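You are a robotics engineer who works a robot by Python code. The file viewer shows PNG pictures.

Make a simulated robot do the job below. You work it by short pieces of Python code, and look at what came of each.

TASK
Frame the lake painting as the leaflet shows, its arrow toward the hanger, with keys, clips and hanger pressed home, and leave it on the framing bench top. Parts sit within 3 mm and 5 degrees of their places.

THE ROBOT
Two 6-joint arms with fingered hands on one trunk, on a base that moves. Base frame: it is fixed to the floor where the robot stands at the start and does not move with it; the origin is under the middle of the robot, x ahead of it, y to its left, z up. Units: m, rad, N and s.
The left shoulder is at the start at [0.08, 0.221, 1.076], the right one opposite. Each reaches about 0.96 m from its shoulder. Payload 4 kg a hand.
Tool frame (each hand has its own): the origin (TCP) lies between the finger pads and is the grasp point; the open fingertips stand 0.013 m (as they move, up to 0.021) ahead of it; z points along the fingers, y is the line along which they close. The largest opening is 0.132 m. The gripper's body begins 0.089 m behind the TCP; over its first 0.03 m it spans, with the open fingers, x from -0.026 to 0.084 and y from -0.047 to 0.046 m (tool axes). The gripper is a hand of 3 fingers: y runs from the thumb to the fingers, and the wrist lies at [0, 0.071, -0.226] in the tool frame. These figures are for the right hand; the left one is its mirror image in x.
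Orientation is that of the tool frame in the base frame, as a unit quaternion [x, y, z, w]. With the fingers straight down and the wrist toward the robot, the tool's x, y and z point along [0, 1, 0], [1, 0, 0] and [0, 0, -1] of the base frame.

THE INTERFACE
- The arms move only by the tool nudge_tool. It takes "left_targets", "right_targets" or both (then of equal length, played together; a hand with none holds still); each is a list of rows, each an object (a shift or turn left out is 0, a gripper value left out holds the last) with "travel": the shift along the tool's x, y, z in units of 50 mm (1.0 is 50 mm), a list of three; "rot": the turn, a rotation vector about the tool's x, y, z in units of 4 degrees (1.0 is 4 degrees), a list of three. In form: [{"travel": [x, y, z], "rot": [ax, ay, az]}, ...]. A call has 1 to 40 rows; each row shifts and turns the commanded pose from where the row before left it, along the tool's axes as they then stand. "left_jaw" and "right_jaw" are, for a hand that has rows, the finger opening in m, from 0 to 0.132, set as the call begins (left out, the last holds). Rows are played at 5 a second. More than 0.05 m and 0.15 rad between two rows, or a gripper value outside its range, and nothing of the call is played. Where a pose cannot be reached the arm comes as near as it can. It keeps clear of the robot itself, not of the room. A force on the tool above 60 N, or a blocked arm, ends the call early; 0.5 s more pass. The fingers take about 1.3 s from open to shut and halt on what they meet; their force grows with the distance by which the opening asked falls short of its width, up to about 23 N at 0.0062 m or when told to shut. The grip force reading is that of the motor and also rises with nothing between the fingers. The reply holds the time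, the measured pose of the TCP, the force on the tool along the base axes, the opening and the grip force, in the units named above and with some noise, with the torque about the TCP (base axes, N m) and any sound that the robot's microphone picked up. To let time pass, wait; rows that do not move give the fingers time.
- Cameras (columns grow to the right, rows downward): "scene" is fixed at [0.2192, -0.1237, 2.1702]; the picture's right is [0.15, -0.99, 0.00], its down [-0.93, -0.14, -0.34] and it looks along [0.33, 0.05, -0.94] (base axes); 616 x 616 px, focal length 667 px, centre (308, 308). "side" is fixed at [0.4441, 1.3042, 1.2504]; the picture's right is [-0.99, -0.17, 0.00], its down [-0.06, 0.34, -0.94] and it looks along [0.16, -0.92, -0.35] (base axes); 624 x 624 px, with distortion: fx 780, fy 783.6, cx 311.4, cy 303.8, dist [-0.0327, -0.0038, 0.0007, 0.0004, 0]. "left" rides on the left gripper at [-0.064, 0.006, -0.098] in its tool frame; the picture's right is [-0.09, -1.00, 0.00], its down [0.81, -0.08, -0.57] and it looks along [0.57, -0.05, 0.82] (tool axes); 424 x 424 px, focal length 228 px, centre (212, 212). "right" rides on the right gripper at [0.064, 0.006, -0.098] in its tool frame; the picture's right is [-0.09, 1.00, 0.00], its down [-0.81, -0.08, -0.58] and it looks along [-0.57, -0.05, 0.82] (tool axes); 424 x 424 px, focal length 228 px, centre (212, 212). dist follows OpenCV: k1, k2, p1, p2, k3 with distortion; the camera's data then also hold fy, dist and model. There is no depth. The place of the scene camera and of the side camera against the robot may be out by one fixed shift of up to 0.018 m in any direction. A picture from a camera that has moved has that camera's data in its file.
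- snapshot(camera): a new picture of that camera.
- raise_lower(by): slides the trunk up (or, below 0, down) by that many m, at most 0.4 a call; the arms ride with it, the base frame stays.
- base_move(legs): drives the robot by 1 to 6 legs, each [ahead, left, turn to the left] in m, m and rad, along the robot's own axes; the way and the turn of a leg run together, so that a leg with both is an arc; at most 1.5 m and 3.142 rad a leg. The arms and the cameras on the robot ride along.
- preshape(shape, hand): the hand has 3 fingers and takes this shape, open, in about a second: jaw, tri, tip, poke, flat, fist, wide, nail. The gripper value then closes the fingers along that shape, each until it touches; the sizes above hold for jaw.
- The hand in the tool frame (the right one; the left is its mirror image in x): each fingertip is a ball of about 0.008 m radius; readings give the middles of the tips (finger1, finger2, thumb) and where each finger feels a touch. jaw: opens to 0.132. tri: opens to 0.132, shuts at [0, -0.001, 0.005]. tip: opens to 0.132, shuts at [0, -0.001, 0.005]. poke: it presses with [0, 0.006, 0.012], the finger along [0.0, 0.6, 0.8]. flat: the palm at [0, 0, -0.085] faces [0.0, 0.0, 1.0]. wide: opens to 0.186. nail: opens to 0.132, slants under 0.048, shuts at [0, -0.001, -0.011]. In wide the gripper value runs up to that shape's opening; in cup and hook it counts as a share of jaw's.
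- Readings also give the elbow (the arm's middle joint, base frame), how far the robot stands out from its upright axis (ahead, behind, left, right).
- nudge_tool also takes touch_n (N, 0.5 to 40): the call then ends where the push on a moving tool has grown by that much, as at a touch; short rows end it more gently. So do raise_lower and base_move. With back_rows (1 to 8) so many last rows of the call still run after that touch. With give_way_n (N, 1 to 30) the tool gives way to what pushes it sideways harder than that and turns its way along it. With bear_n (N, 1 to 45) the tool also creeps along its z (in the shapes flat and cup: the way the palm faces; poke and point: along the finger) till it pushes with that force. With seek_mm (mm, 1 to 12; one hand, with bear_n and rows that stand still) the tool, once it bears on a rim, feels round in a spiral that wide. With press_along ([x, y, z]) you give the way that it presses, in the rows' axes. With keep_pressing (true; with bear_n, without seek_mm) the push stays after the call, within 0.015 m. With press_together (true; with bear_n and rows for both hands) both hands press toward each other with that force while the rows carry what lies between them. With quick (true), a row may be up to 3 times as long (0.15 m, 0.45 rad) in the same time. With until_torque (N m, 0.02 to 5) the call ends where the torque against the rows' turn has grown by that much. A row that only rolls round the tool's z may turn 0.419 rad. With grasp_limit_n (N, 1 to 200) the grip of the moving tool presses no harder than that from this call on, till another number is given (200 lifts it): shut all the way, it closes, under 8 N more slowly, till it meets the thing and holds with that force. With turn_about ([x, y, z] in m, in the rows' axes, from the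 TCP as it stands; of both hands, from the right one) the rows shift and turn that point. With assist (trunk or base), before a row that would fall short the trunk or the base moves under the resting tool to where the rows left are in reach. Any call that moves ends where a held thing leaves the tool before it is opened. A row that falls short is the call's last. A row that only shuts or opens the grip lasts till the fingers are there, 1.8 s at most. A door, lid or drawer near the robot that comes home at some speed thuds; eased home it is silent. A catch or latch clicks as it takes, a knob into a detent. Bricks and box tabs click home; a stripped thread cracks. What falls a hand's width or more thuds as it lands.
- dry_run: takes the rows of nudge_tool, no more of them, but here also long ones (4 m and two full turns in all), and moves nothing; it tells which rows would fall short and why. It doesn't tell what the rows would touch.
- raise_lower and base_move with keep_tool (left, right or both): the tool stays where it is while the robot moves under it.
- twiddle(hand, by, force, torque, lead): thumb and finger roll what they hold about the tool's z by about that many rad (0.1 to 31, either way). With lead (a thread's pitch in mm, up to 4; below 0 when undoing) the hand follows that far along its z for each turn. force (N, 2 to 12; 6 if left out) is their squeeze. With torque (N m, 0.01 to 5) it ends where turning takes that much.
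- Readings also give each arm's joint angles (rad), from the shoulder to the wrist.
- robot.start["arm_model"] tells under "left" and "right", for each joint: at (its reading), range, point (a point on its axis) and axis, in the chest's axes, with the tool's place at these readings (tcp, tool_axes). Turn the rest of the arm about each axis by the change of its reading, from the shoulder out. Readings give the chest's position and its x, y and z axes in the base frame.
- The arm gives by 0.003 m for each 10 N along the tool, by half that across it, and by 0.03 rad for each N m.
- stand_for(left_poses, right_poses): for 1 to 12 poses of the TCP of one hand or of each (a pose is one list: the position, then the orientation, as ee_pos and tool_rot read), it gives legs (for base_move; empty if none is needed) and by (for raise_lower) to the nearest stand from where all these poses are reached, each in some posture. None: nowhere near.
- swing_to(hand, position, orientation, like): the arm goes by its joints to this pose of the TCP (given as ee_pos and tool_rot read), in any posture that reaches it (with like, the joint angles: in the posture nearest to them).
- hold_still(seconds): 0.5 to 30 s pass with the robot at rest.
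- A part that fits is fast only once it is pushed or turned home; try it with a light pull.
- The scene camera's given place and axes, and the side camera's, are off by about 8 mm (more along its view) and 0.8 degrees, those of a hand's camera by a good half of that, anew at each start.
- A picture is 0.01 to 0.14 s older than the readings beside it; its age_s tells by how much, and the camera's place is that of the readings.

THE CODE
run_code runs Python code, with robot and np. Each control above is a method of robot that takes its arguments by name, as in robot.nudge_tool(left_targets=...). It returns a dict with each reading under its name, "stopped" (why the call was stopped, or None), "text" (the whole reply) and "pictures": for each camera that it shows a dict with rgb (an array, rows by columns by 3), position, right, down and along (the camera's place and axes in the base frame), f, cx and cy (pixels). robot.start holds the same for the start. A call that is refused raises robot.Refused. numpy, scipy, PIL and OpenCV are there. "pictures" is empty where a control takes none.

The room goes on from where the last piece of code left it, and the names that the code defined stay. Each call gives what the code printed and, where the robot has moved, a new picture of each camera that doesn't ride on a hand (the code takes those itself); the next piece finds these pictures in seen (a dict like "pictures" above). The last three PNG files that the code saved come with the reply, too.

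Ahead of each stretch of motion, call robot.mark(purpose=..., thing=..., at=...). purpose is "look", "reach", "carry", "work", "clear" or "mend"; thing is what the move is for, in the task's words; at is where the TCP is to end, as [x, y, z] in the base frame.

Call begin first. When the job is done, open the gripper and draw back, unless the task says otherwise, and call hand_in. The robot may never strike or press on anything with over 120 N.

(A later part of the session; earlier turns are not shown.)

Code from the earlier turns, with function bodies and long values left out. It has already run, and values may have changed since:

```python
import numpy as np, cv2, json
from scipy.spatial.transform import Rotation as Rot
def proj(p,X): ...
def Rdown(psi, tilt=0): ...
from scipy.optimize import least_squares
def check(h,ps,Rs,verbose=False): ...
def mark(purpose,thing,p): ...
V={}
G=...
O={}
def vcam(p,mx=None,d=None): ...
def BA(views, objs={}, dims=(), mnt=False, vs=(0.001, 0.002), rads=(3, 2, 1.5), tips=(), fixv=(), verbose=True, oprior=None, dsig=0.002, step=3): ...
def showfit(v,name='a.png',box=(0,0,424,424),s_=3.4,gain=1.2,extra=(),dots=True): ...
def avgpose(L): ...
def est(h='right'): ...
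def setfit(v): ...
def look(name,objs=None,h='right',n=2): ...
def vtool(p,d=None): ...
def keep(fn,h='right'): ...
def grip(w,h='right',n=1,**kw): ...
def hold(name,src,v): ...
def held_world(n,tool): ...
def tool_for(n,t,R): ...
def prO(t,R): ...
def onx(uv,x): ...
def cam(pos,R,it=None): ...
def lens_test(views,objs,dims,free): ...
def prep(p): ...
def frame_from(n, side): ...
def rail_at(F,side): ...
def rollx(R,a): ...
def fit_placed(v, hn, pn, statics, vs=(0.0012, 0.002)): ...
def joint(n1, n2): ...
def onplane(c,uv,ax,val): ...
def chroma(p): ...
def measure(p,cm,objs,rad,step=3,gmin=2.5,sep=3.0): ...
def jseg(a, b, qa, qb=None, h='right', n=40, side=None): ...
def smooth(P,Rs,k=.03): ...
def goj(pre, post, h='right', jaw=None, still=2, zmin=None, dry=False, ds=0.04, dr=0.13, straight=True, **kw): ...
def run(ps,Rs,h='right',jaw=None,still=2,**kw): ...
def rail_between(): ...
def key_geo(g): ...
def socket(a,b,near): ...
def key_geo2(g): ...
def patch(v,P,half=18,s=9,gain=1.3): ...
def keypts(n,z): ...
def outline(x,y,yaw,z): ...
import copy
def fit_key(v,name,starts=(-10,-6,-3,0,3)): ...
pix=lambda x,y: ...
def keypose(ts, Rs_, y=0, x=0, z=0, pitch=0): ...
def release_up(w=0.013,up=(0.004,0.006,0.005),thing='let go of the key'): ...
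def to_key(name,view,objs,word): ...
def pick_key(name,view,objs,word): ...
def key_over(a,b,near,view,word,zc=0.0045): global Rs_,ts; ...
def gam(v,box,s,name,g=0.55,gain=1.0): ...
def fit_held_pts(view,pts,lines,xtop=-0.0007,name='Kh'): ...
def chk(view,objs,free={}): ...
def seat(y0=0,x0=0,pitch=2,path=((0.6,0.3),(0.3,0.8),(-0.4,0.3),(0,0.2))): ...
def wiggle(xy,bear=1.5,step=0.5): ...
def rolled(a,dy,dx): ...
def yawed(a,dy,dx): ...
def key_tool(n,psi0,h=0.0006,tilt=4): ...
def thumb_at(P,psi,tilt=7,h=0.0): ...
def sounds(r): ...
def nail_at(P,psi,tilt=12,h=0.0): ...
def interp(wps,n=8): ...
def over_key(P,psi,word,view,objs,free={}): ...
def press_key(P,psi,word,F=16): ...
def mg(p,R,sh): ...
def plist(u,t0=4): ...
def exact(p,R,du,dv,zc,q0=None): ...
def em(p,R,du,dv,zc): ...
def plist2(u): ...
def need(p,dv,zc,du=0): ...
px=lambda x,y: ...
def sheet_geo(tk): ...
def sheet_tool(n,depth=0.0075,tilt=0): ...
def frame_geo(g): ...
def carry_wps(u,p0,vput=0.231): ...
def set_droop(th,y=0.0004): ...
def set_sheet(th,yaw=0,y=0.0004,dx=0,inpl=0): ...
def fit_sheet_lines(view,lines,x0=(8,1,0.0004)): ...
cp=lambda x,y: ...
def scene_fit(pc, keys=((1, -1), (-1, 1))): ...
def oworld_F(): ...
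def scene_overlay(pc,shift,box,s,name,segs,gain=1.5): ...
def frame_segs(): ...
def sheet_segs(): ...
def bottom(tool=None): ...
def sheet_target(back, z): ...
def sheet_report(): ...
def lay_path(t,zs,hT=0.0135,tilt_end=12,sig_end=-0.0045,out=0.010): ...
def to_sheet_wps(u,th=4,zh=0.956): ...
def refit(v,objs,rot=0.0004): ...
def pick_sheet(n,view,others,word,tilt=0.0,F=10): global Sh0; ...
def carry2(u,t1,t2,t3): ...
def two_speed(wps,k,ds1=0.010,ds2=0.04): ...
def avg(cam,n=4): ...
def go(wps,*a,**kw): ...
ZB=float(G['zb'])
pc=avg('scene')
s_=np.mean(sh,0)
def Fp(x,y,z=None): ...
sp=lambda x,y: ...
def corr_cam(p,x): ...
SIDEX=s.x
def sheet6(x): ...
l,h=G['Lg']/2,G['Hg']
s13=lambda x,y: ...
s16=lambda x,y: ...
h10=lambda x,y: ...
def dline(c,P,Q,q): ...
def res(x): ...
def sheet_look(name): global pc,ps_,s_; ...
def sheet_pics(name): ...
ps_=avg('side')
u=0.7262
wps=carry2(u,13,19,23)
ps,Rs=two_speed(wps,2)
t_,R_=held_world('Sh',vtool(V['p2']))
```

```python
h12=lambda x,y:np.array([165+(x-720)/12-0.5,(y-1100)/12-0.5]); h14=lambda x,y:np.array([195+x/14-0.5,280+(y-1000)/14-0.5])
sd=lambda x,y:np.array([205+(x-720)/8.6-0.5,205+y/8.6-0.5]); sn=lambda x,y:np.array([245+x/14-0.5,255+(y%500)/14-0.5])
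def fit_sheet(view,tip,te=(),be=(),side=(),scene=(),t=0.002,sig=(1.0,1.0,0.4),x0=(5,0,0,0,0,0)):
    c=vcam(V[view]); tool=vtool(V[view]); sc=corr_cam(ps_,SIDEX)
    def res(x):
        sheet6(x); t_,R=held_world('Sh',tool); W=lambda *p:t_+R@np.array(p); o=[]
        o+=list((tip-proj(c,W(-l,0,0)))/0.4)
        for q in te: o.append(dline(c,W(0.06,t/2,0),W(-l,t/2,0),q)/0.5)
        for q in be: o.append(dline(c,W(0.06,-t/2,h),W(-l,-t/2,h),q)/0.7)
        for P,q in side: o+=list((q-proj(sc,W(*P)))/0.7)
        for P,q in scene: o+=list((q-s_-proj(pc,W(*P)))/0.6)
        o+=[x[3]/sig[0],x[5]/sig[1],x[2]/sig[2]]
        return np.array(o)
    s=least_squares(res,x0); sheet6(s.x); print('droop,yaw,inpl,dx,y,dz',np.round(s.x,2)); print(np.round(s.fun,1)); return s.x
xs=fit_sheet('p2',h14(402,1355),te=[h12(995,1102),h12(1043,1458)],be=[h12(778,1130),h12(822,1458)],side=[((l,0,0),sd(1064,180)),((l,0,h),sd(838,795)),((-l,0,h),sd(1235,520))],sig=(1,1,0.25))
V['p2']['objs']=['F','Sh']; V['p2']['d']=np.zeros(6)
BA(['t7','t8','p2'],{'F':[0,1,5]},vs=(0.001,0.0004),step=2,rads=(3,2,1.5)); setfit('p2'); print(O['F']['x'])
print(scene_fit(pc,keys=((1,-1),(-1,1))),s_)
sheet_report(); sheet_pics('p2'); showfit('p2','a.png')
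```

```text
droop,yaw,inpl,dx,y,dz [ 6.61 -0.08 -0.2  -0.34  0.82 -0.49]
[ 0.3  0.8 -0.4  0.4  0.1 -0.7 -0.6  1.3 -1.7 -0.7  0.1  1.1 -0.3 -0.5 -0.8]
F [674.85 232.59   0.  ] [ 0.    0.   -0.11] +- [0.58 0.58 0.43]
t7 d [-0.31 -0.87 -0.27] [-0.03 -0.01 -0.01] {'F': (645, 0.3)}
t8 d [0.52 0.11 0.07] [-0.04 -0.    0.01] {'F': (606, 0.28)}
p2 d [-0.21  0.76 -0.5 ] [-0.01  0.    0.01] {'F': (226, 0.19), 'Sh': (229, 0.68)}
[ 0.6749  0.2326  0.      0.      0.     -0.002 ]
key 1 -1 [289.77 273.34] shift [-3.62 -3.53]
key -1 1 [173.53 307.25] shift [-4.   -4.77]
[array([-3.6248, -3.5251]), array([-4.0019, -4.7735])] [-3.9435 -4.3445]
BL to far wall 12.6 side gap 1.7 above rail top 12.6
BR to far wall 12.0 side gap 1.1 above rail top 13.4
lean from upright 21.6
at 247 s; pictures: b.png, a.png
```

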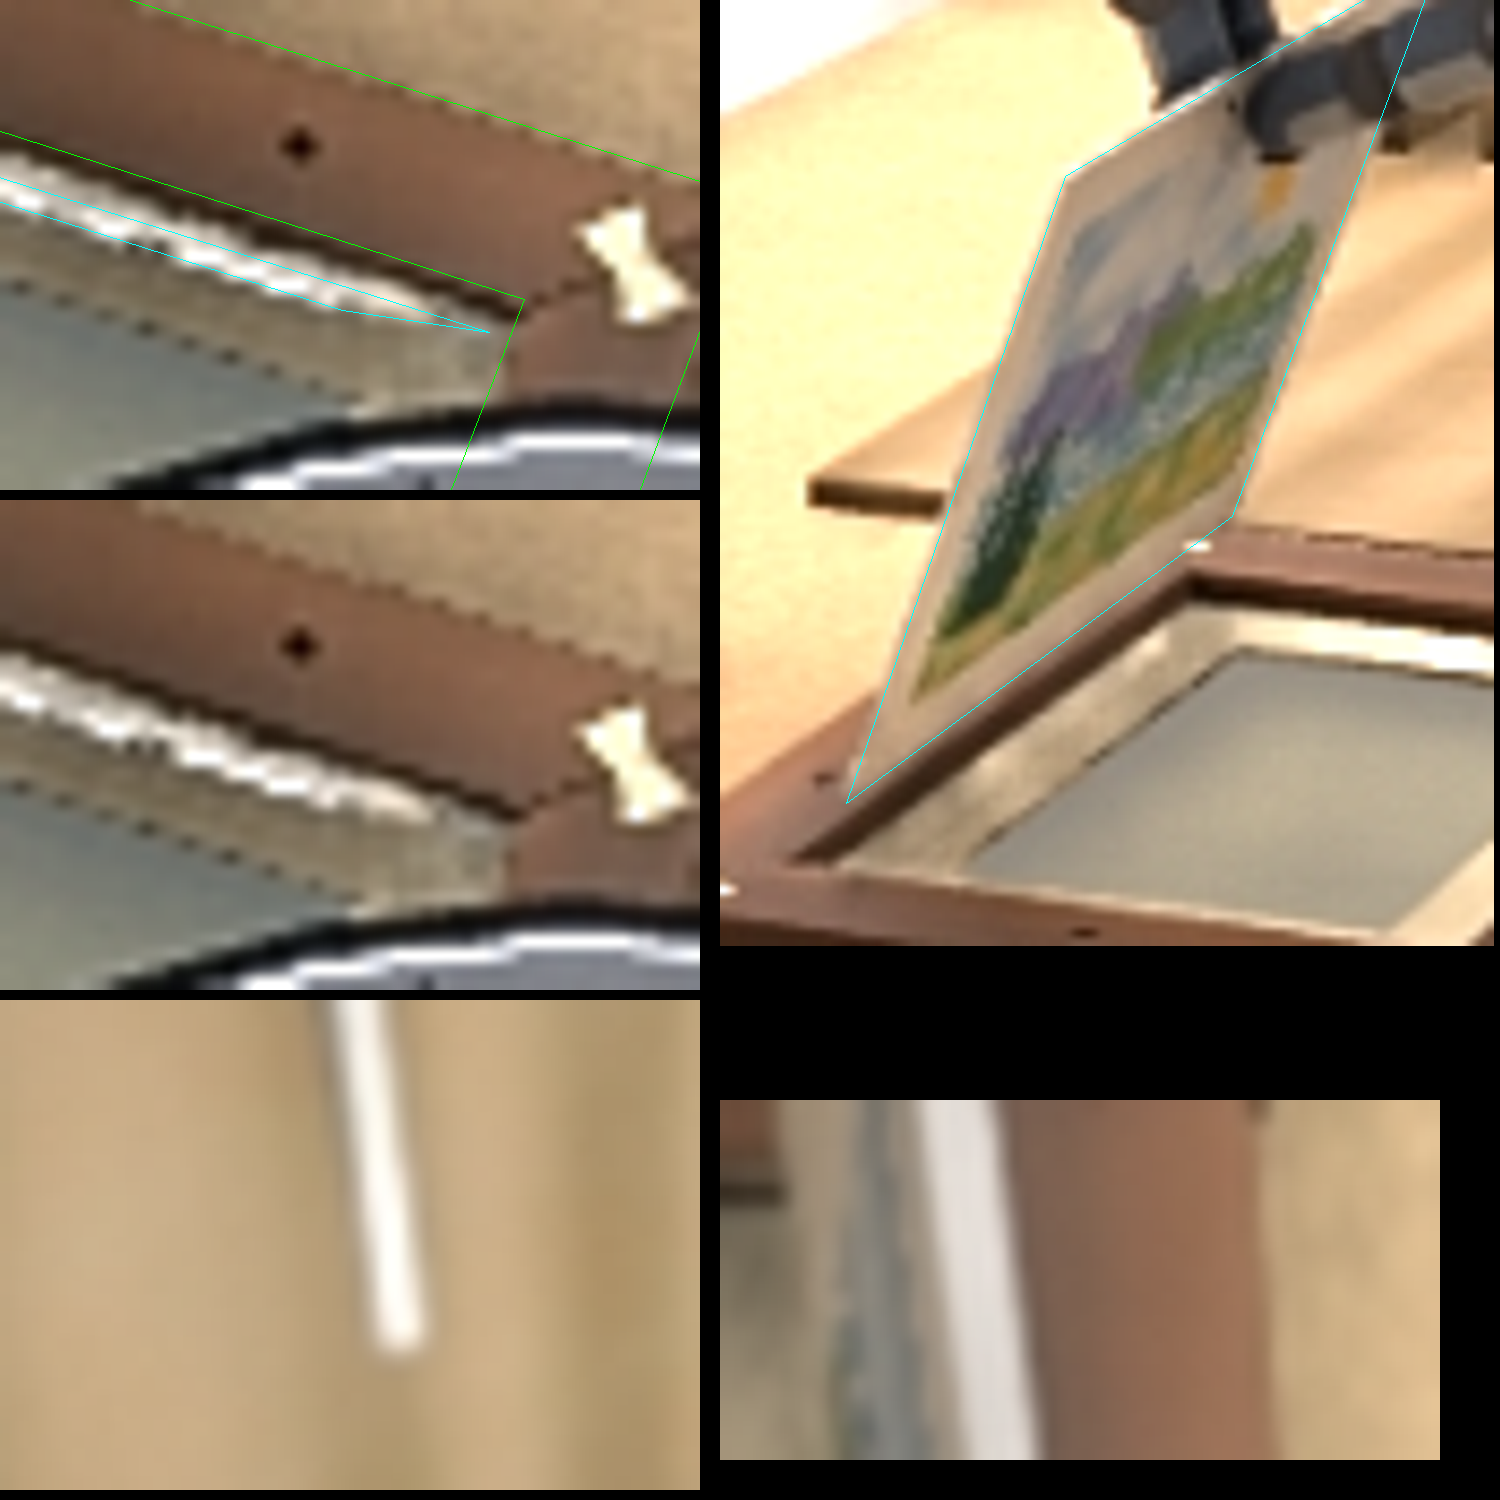

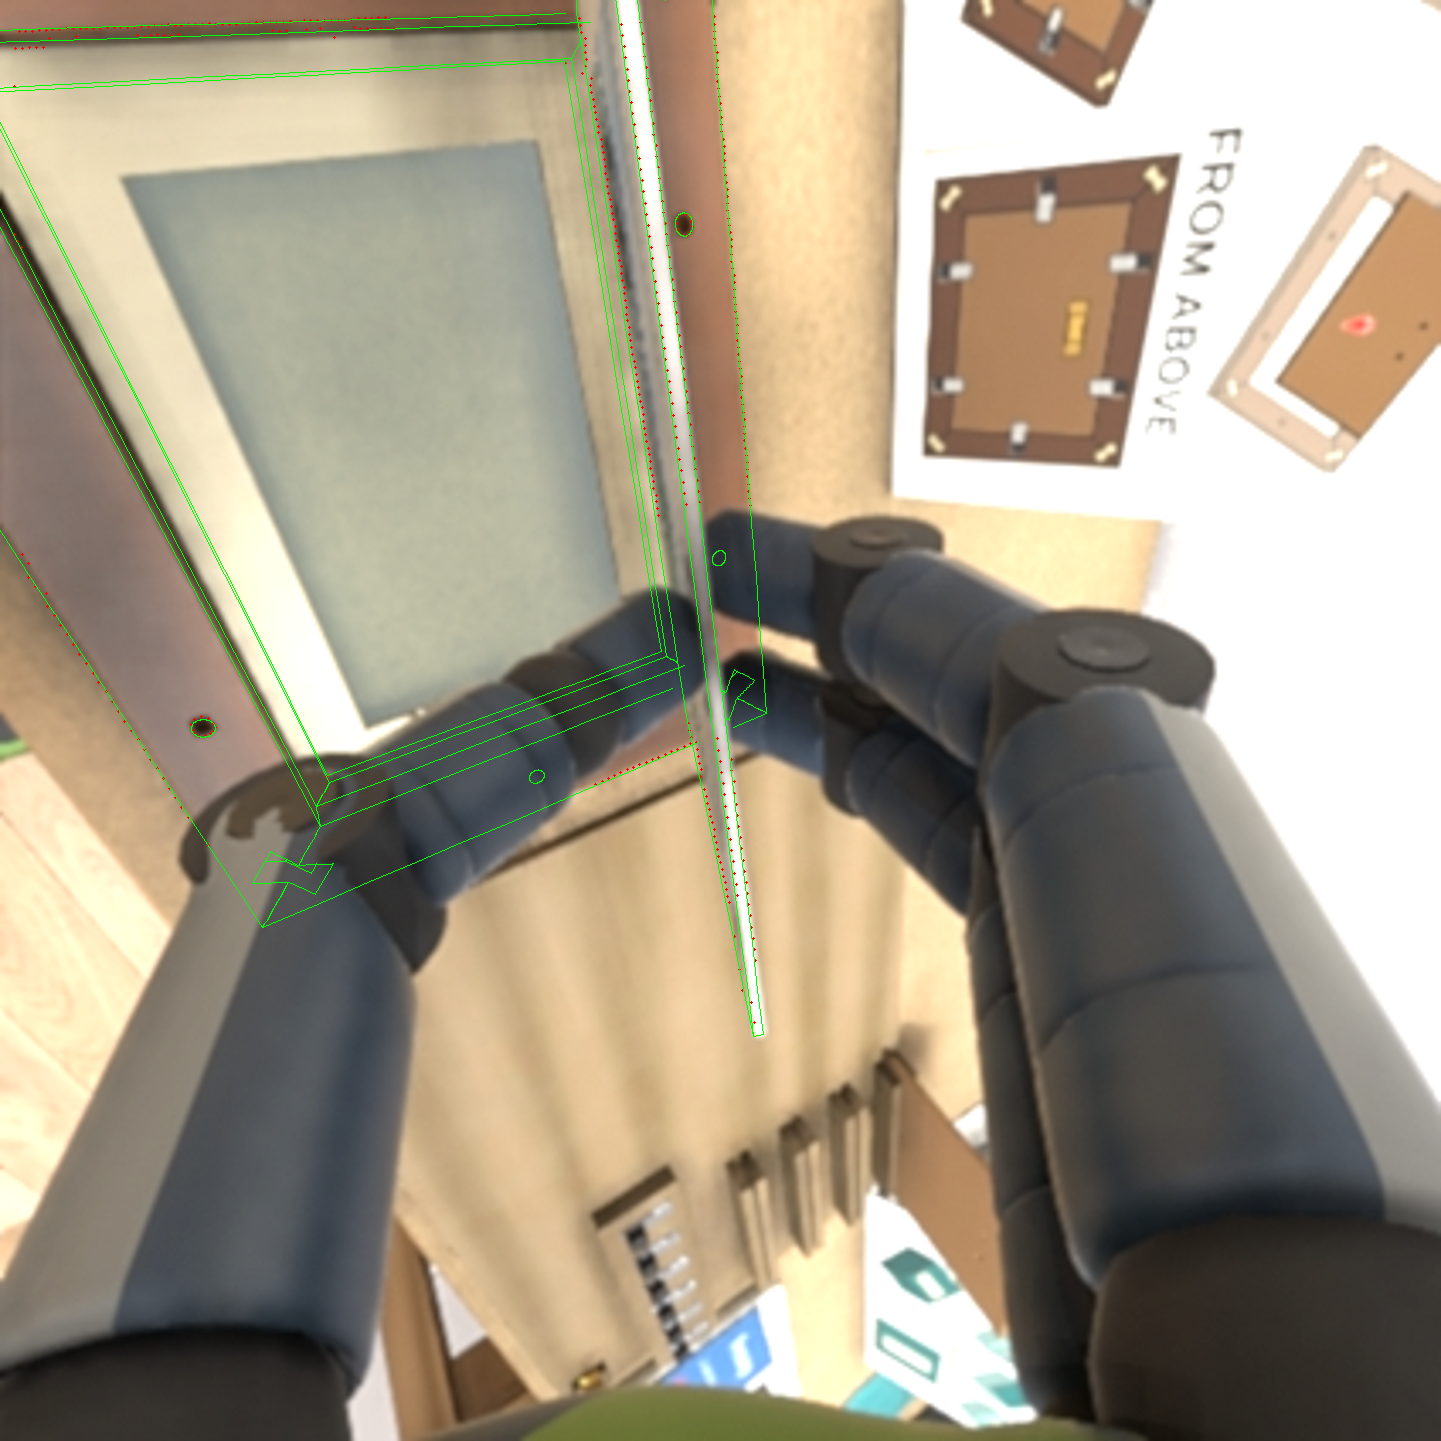

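```python
def corner_pose(back,zR,gapR,a,lean=None):
    tF,RF=oworld_F(); b,R_=bottom()
    gam_=np.degrees(np.arcsin(R_[:,2]@RF[:,0])) if lean is None else lean
    Rw=RF@Rdown(0,gam_)@Rot.from_rotvec([0,np.radians(a),0]).as_matrix()
    P=tF+RF@np.array([G['Ls']/2-G['W']-back,-(G['Ll']/2-G['W']-gapR),0]); P[2]=zR
    return tool_for('Sh',P-Rw@np.array([-G['Lg']/2,0,G['Hg']]),Rw)
zs=ZB+0.0088
w=[corner_pose(0.006,0.8195,0.0038,2.2),corner_pose(0.005,0.8118,0.0035,2.2),corner_pose(0.0045,0.8112,0.0005,2.2),corner_pose(0.004,0.8100,0.0006,0.0),corner_pose(0.003,zs+0.0008,0.0011,0.0)]
print(est()[0],[np.round(x[0],4) for x in w])
mark('carry','lake painting',w[-1][0])
r=go(w,ds=0.003,dr=0.014,blend=0.0005,ease=False,touch_n=3,still=1)
sheet_look('p3'); sheet_pics('p3'); showfit('p3','a.png')
t_,R_=held_world('Sh',vtool(V['p3'])); print(proj(vcam(V['p3']),t_+R_@np.array([-l,0,0])))
```

```text
[0.6812 0.2339 0.946 ] [array([0.6862, 0.2314, 0.9401]), array([0.6872, 0.2311, 0.9324]), array([0.6877, 0.2281, 0.9318]), array([0.6895, 0.2331, 0.9274]), array([0.6905, 0.2336, 0.9266])]
check right rows 10 min margins [1.1  1.2  1.04 2.71 0.3  2.23] ik err 0.0000 max dq 0.02 end q [-0.75  0.08  1.44  0.12 -1.64  0.75]
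t 249.8 right p [0.6919 0.2325 0.9279] psi -0.5 F [ 0.2 -0.3  0. ] w 0.0 grip 10.1 stopped None
    {'right_touch': [[0.0108, 0.001, 0.0033], [-0.0124, 0.0012, 0.0043], [0.0007, -0.001, 0.0053]]}
   cam [0.6916 0.2321 0.9274] err mm [ 1.1 -1.4  0.8] deg [ 0.15 -0.03  0.08]
p3 d [-1.01  0.75  0.9 ] [-0.01 -0.01  0.02] {'F': (427, 0.29)}
BL to far wall 3.5 side gap 1.4 above rail top -5.0
BR to far wall 3.5 side gap 1.4 above rail top -5.2
lean from upright 21.6
[223.0994 304.552 ]
at 250 s; pictures: scene, side, b.png, a.png
```

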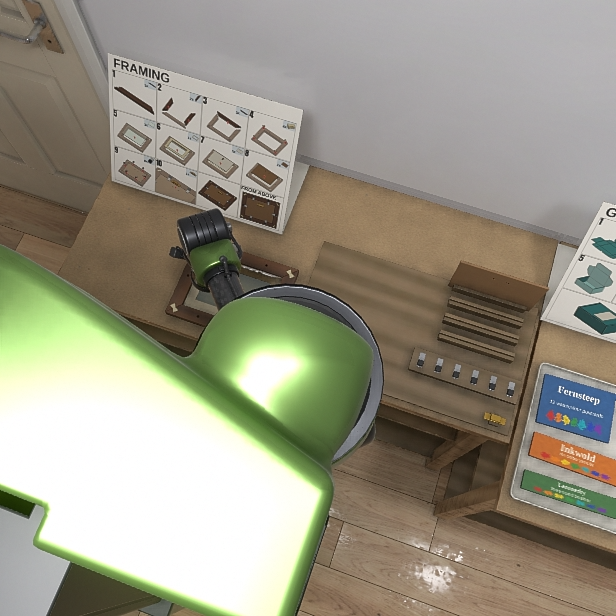

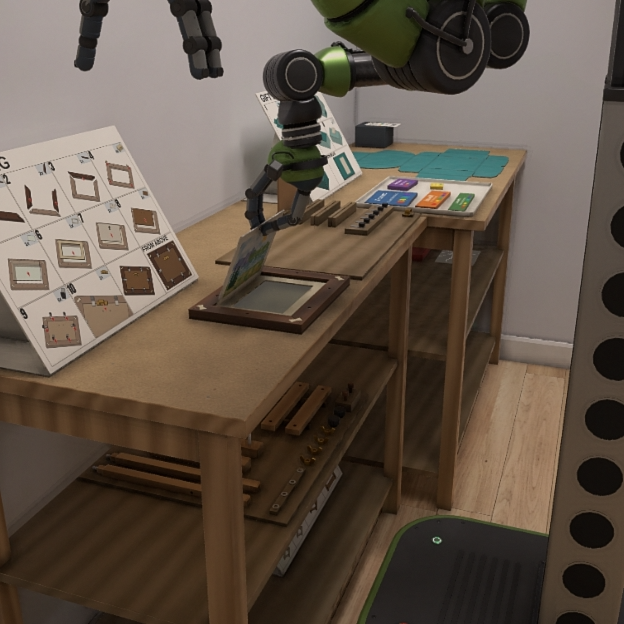

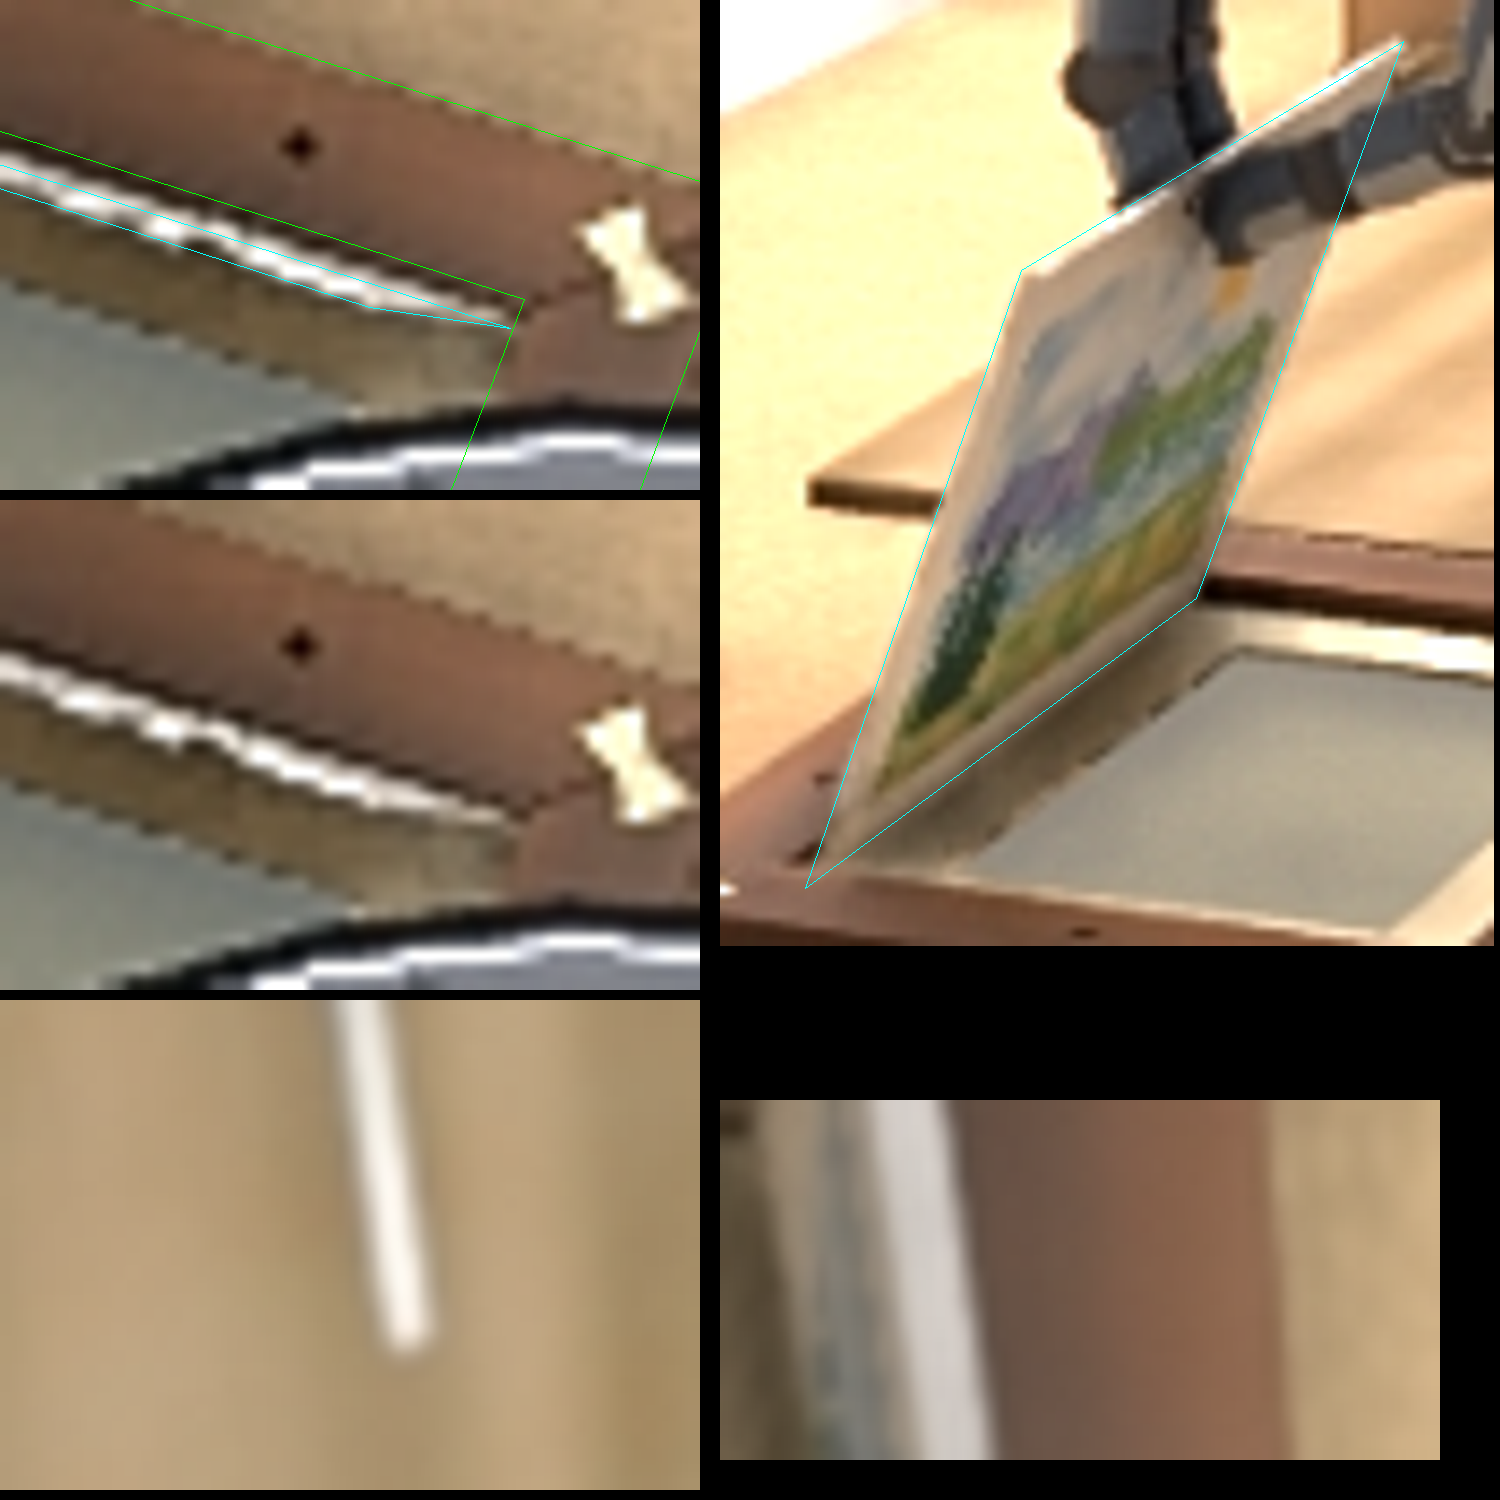

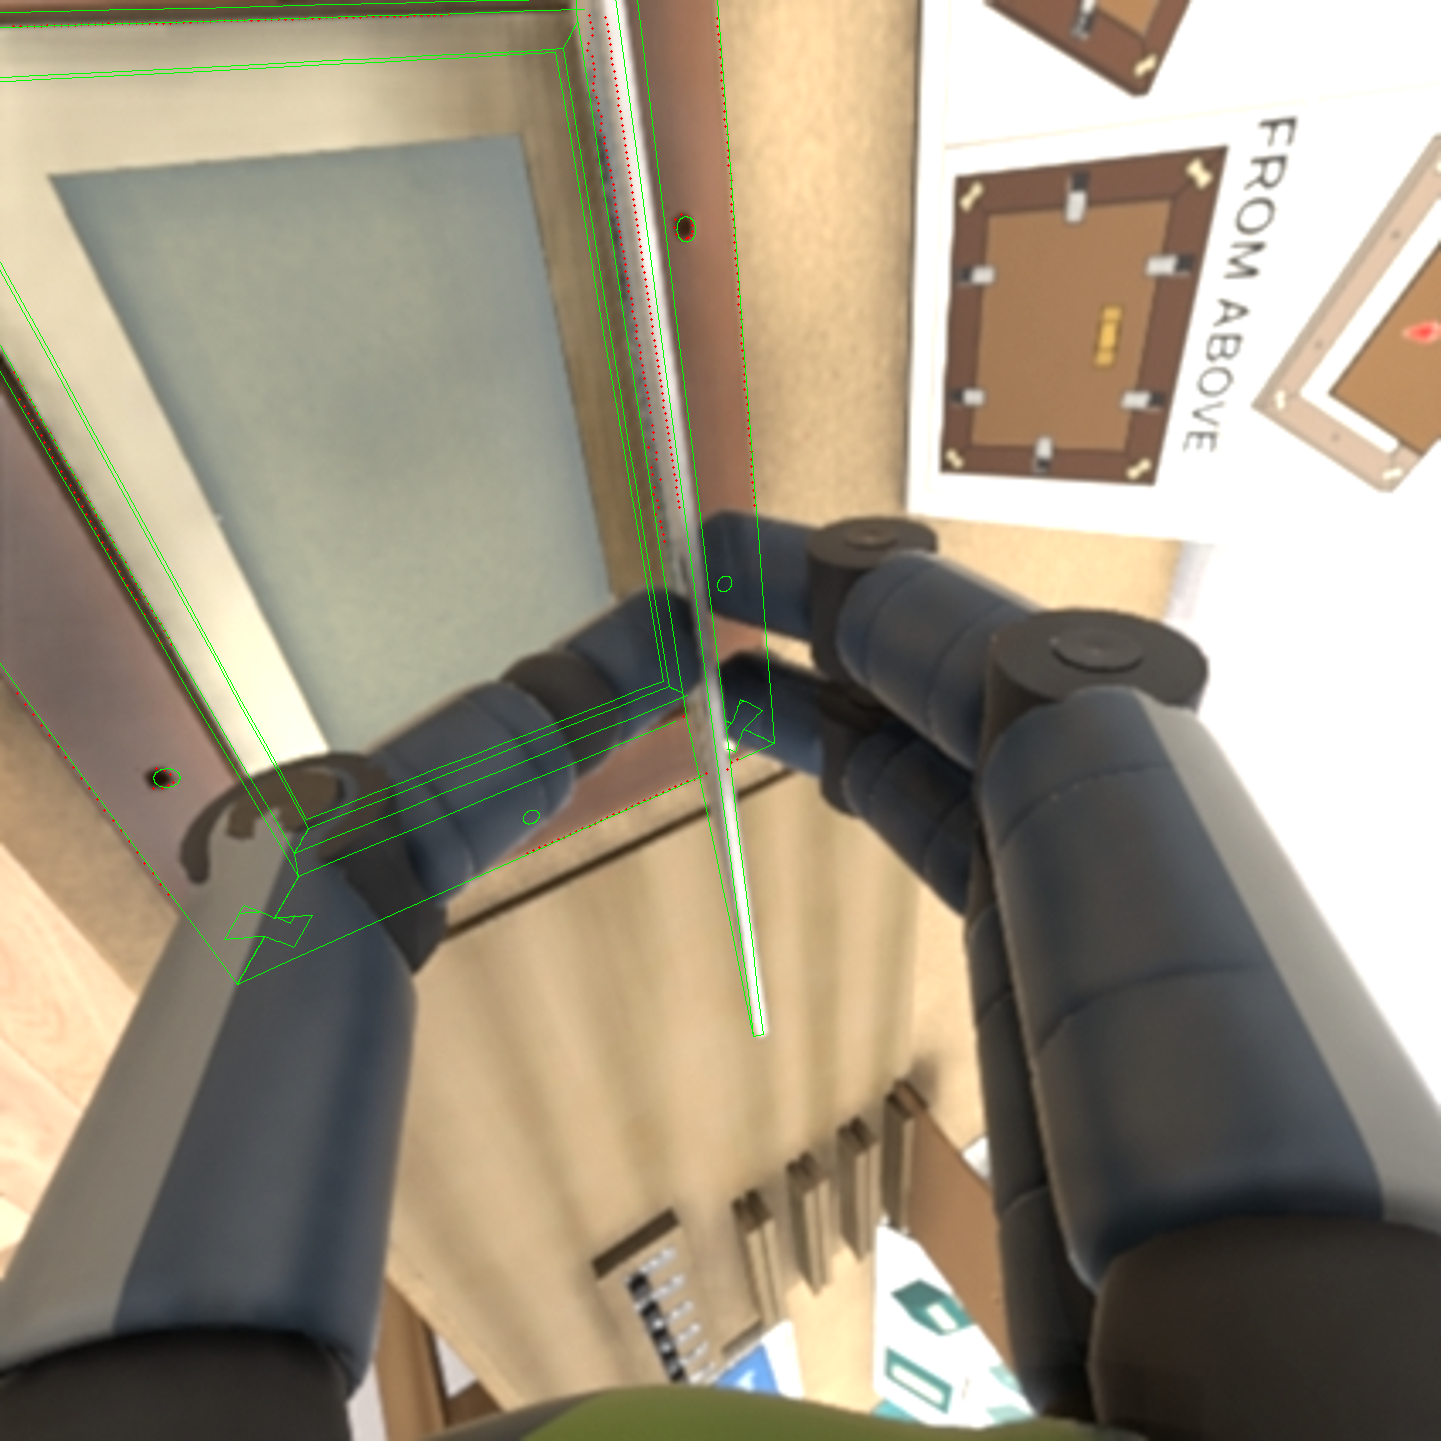

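```python
p0,R0=est()
pt_=p0+np.array([0.0013,0,-0.0014])
mark('carry','lake painting',pt_)
r=go([(pt_,R0)],ds=0.002,ease=False)
wps,last=lay_path(0.002,zs)
print([np.round(w[0],4) for w in wps[::3]],last[0])
mark('carry','lake painting',wps[-1][0])
r=go(wps,jaw=0.05,ds=0.012,blend=0.004,still=1)
look('p4',['F'],n=3); refit('p4',['F']); showfit('p4','a.png')
ps_=avg('side'); scene_overlay(ps_,np.zeros(2),np.array([180,215,360,340]),8,'c.png',[],gain=1.5)
```

```text
check right rows 1 min margins [1.12 1.23 1.12 2.74 0.36 2.25] ik err 0.0000 max dq 0.01 end q [-0.75  0.08  1.44  0.12 -1.64  0.75]
t 250.4 right p [0.6934 0.2327 0.926 ] psi -0.5 F [-1.1 -0.6  1.2] w 0.0 grip 9.9 stopped None
    {'right_touch': [[0.0106, 0.0014, 0.0044], [-0.0125, 0.0013, 0.0034], [-0.0005, -0.001, 0.0043]]}
   cam [0.6913 0.2324 0.9257] err mm [ 0.  -1.4 -0.8] deg [ 0.12 -0.03 -0.05]
start slope 56.1 sigma 6.9 end slope 12.1 tilt0 30.0
[array([0.6841, 0.2333, 0.9218]), array([0.6653, 0.2331, 0.9032]), array([0.6516, 0.2329, 0.8779]), array([0.6426, 0.2327, 0.8497])] [0.6307 0.2327 0.8399]
check right rows 11 min margins [1.09 1.21 0.99 2.55 0.37 2.23] ik err 0.0000 max dq 0.07 end q [-0.71  0.21  1.02  0.31 -1.61  0.66]
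t 252.9 right p [0.6419 0.2327 0.8399] psi -0.1 F [ 0.1 -0.4 -0.4] w 0.0498 grip 0.0 stopped None
   cam [0.6395 0.2317 0.8383] err mm [-1.3 -1.  -1.6] deg [-0.24 -0.12 -0.11]
p4 d [ 0.33 -0.47  0.7 ] [-0.01 -0.01  0.03] {'F': (669, 0.26)}
at 253 s; pictures: scene, side, a.png, c.png
```

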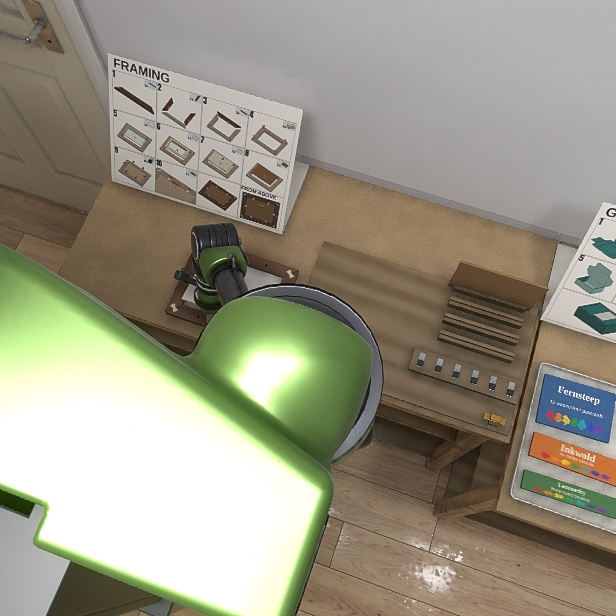

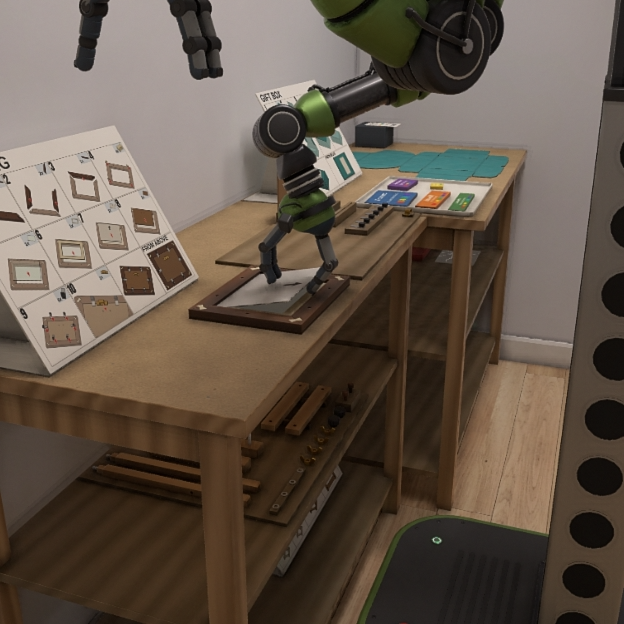

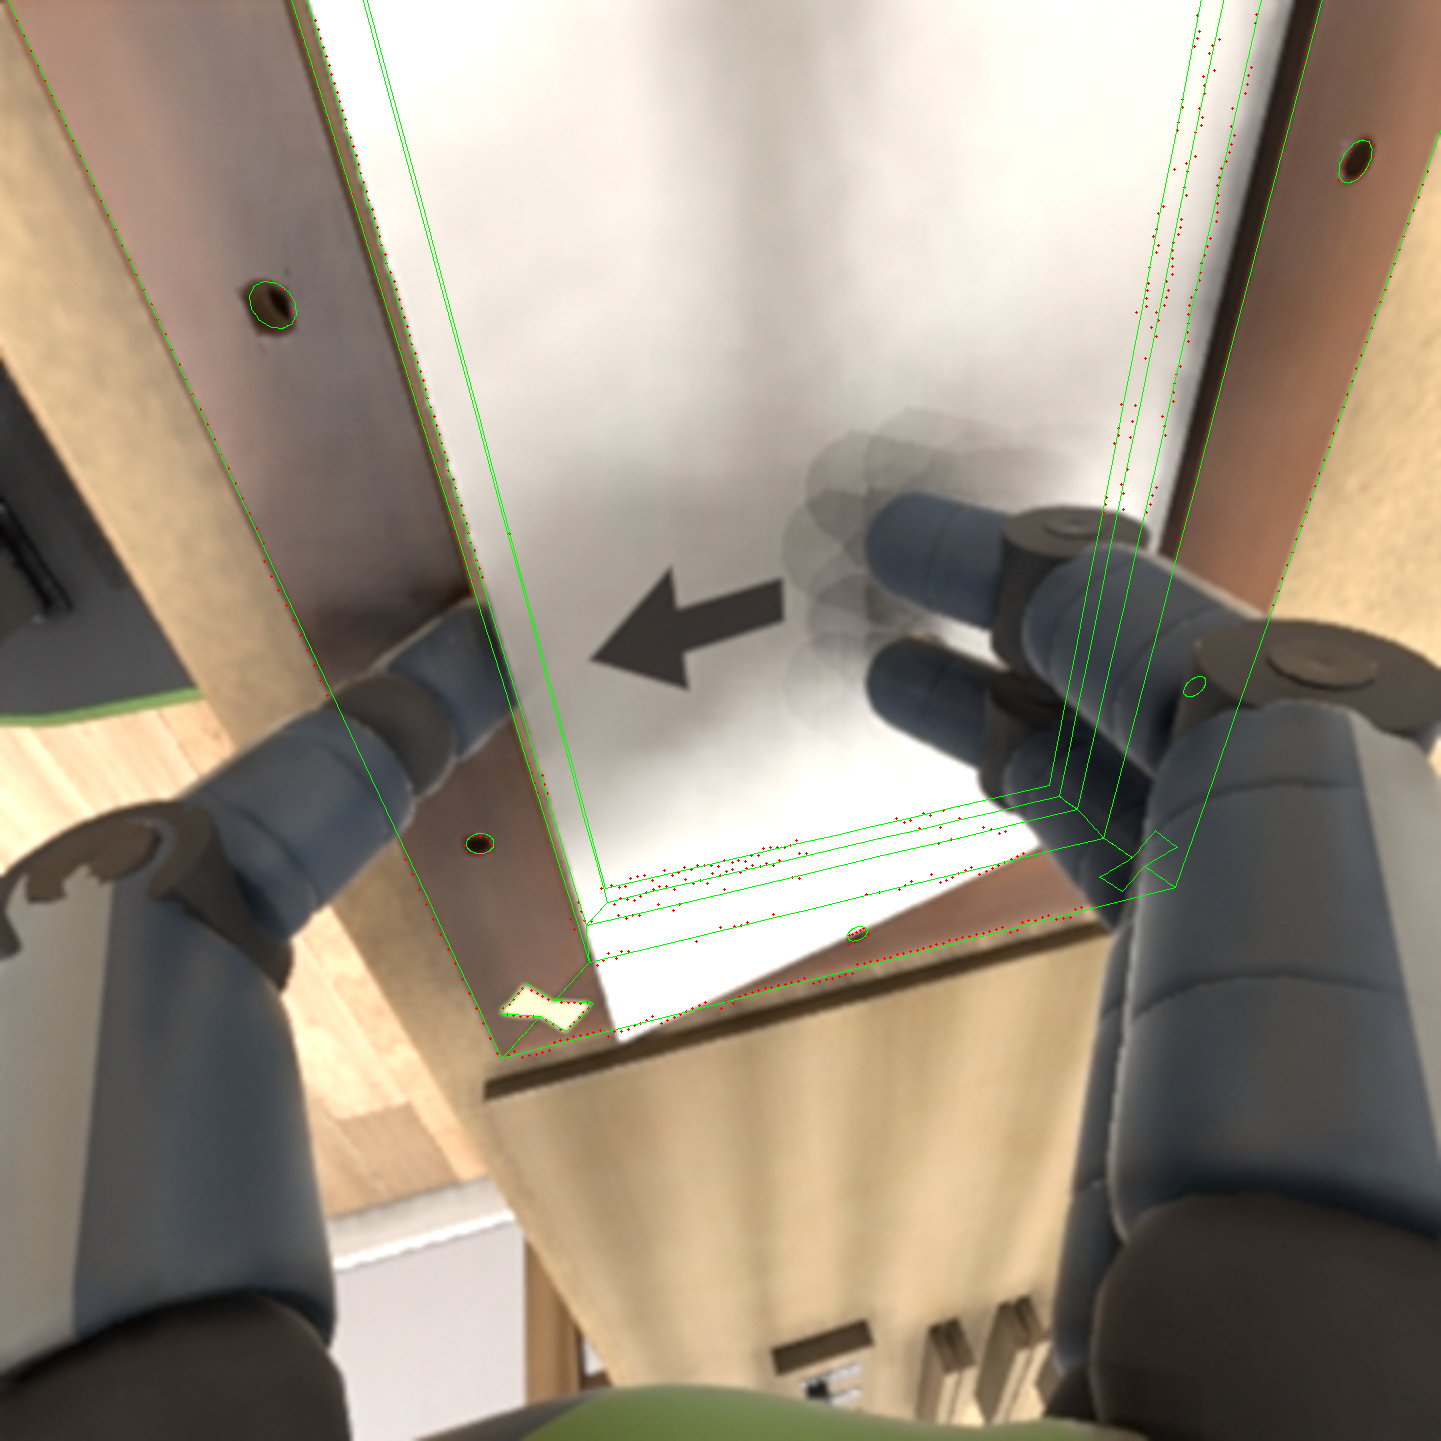

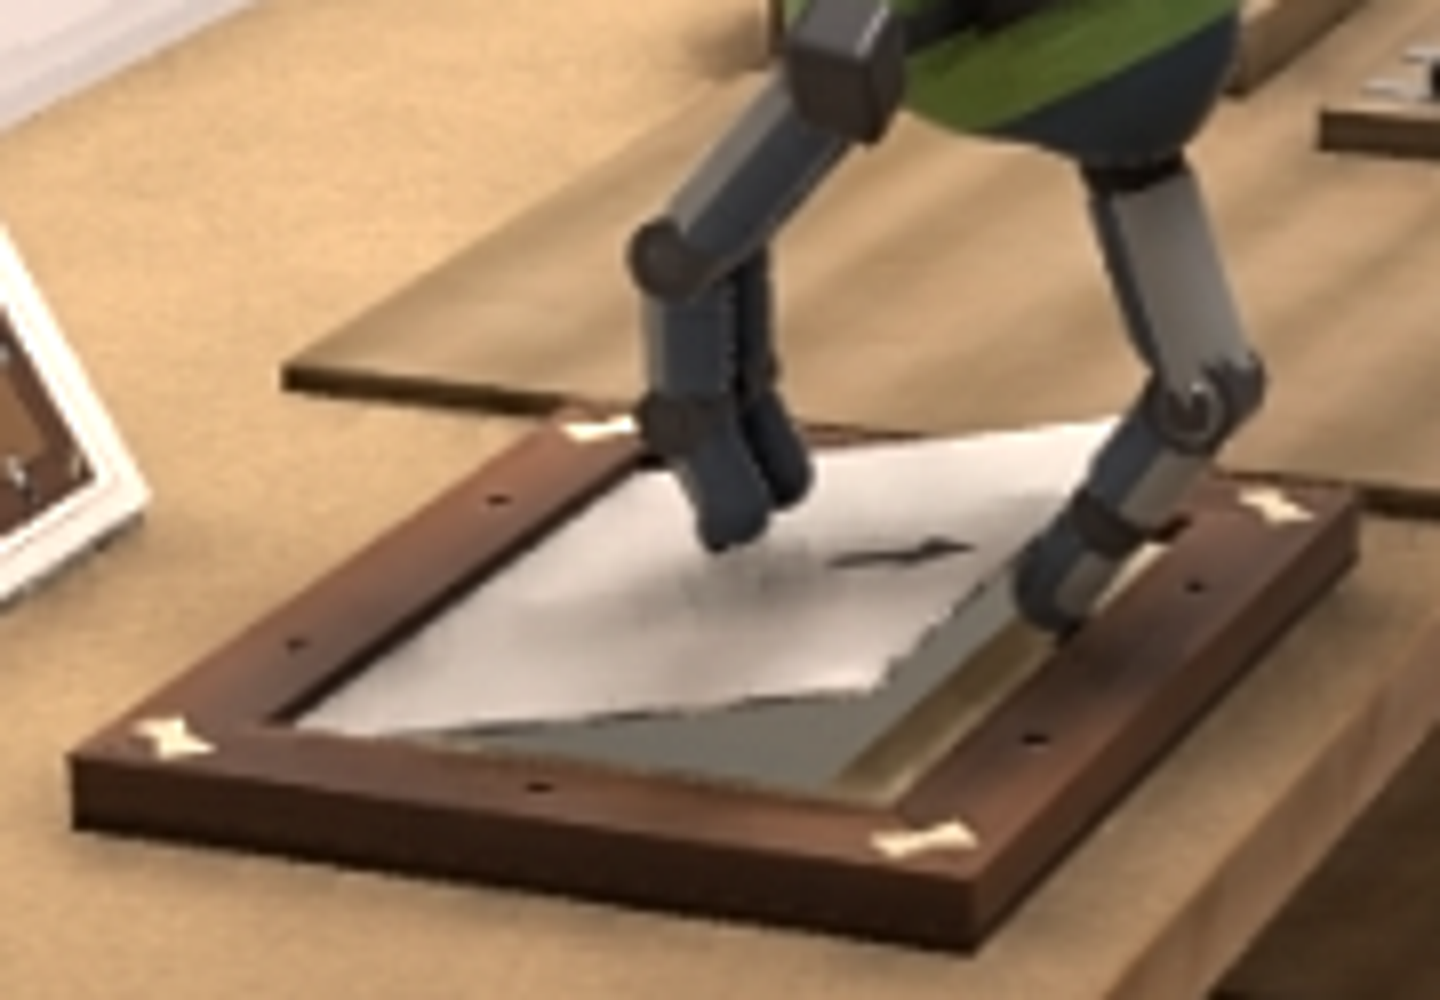

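```python
p0,R0=est()
pr=p0+np.array([-0.011,0,0])
mark('clear','lake painting',pr)
r=go([(pr,R0)],n=4,ease=False,still=1)
look('p5',['F'],n=3); refit('p5',['F']); showfit('p5','a.png')
ps_=avg('side'); scene_overlay(ps_,np.zeros(2),np.array([180,215,360,340]),8,'c.png',[],gain=1.5)
u=0.8466
for zc in (1.584,1.56,1.55,1.54,1.53,1.52):
    print(zc,[(z,t,float(np.round(em(np.array([u,-0.2955,z]),Rdown(0,t),0,0,zc),3))) for z,t in ((0.934,2),(0.934,5),(0.934,8),(0.934,10),(0.934,12),(0.95,8),(0.9555,9),(0.9635,13))],
      [float(np.round(em(np.array(P),Rdown(0,t),0,0,zc),3)) for P,t in [((u-0.004,-0.25,0.966),19),((u-0.008,-0.19,0.966),23),((u-0.012,-0.09,0.964),28),((0.69,0.15,0.955),30),((0.682,0.233,0.946),30),((0.64,0.233,0.84),12)]])
```

```text
check right rows 4 min margins [1.14 1.33 0.99 2.55 0.39 2.32] ik err 0.0000 max dq 0.01 end q [-0.73  0.18  1.06  0.32 -1.62  0.68]
t 254.1 right p [0.6318 0.2313 0.8401] psi -0.0 F [ 0.5 -0.6 -0.1] w 0.0498 grip 0.0 stopped None
   cam [0.6295 0.2312 0.8397] err mm [-0.4 -0.8 -0.4] deg [-0.11 -0.08 -0.02]
p5 d [ 0.11 -0.06 -0.09] [-0.04 -0.   -0.01] {'F': (568, 0.23)}
1.584 [(0.934, 2, -1.0), (0.934, 5, -1.0), (0.934, 8, -1.0), (0.934, 10, -1.0), (0.934, 12, 0.07), (0.95, 8, -1.0), (0.9555, 9, 0.101), (0.9635, 13, 0.222)] [0.17, 0.16, 0.199, 0.244, 0.303, 0.393]
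1.56 [(0.934, 2, -1.0), (0.934, 5, -1.0), (0.934, 8, 0.071), (0.934, 10, 0.149), (0.934, 12, 0.2), (0.95, 8, 0.164), (0.9555, 9, 0.159), (0.9635, 13, 0.127)] [0.094, 0.088, 0.128, 0.174, 0.233, 0.312]
1.55 [(0.934, 2, -1.0), (0.934, 5, -1.0), (0.934, 8, 0.137), (0.934, 10, 0.191), (0.934, 12, 0.203), (0.95, 8, 0.142), (0.9555, 9, 0.115), (0.9635, 13, 0.092)] [0.063, 0.058, 0.099, 0.145, 0.204, 0.28]
1.54 [(0.934, 2, -1.0), (0.934, 5, 0.073), (0.934, 8, 0.172), (0.934, 10, 0.162), (0.934, 12, 0.161), (0.95, 8, 0.098), (0.9555, 9, 0.075), (0.9635, 13, 0.058)] [0.033, 0.029, 0.07, 0.116, 0.175, 0.248]
1.53 [(0.934, 2, -1.0), (0.934, 5, 0.135), (0.934, 8, 0.124), (0.934, 10, 0.12), (0.934, 12, 0.123), (0.95, 8, 0.058), (0.9555, 9, 0.039), (0.9635, 13, 0.026)] [0.004, 0.001, 0.041, 0.087, 0.146, 0.217]
1.52 [(0.934, 2, 0.06), (0.934, 5, 0.096), (0.934, 8, 0.082), (0.934, 10, 0.082), (0.934, 12, 0.086), (0.95, 8, 0.021), (0.9555, 9, 0.004), (0.9635, 13, -0.006)] [-0.025, -0.027, 0.013, 0.058, 0.118, 0.186]
at 254 s; pictures: scene, side, a.png, c.png
```

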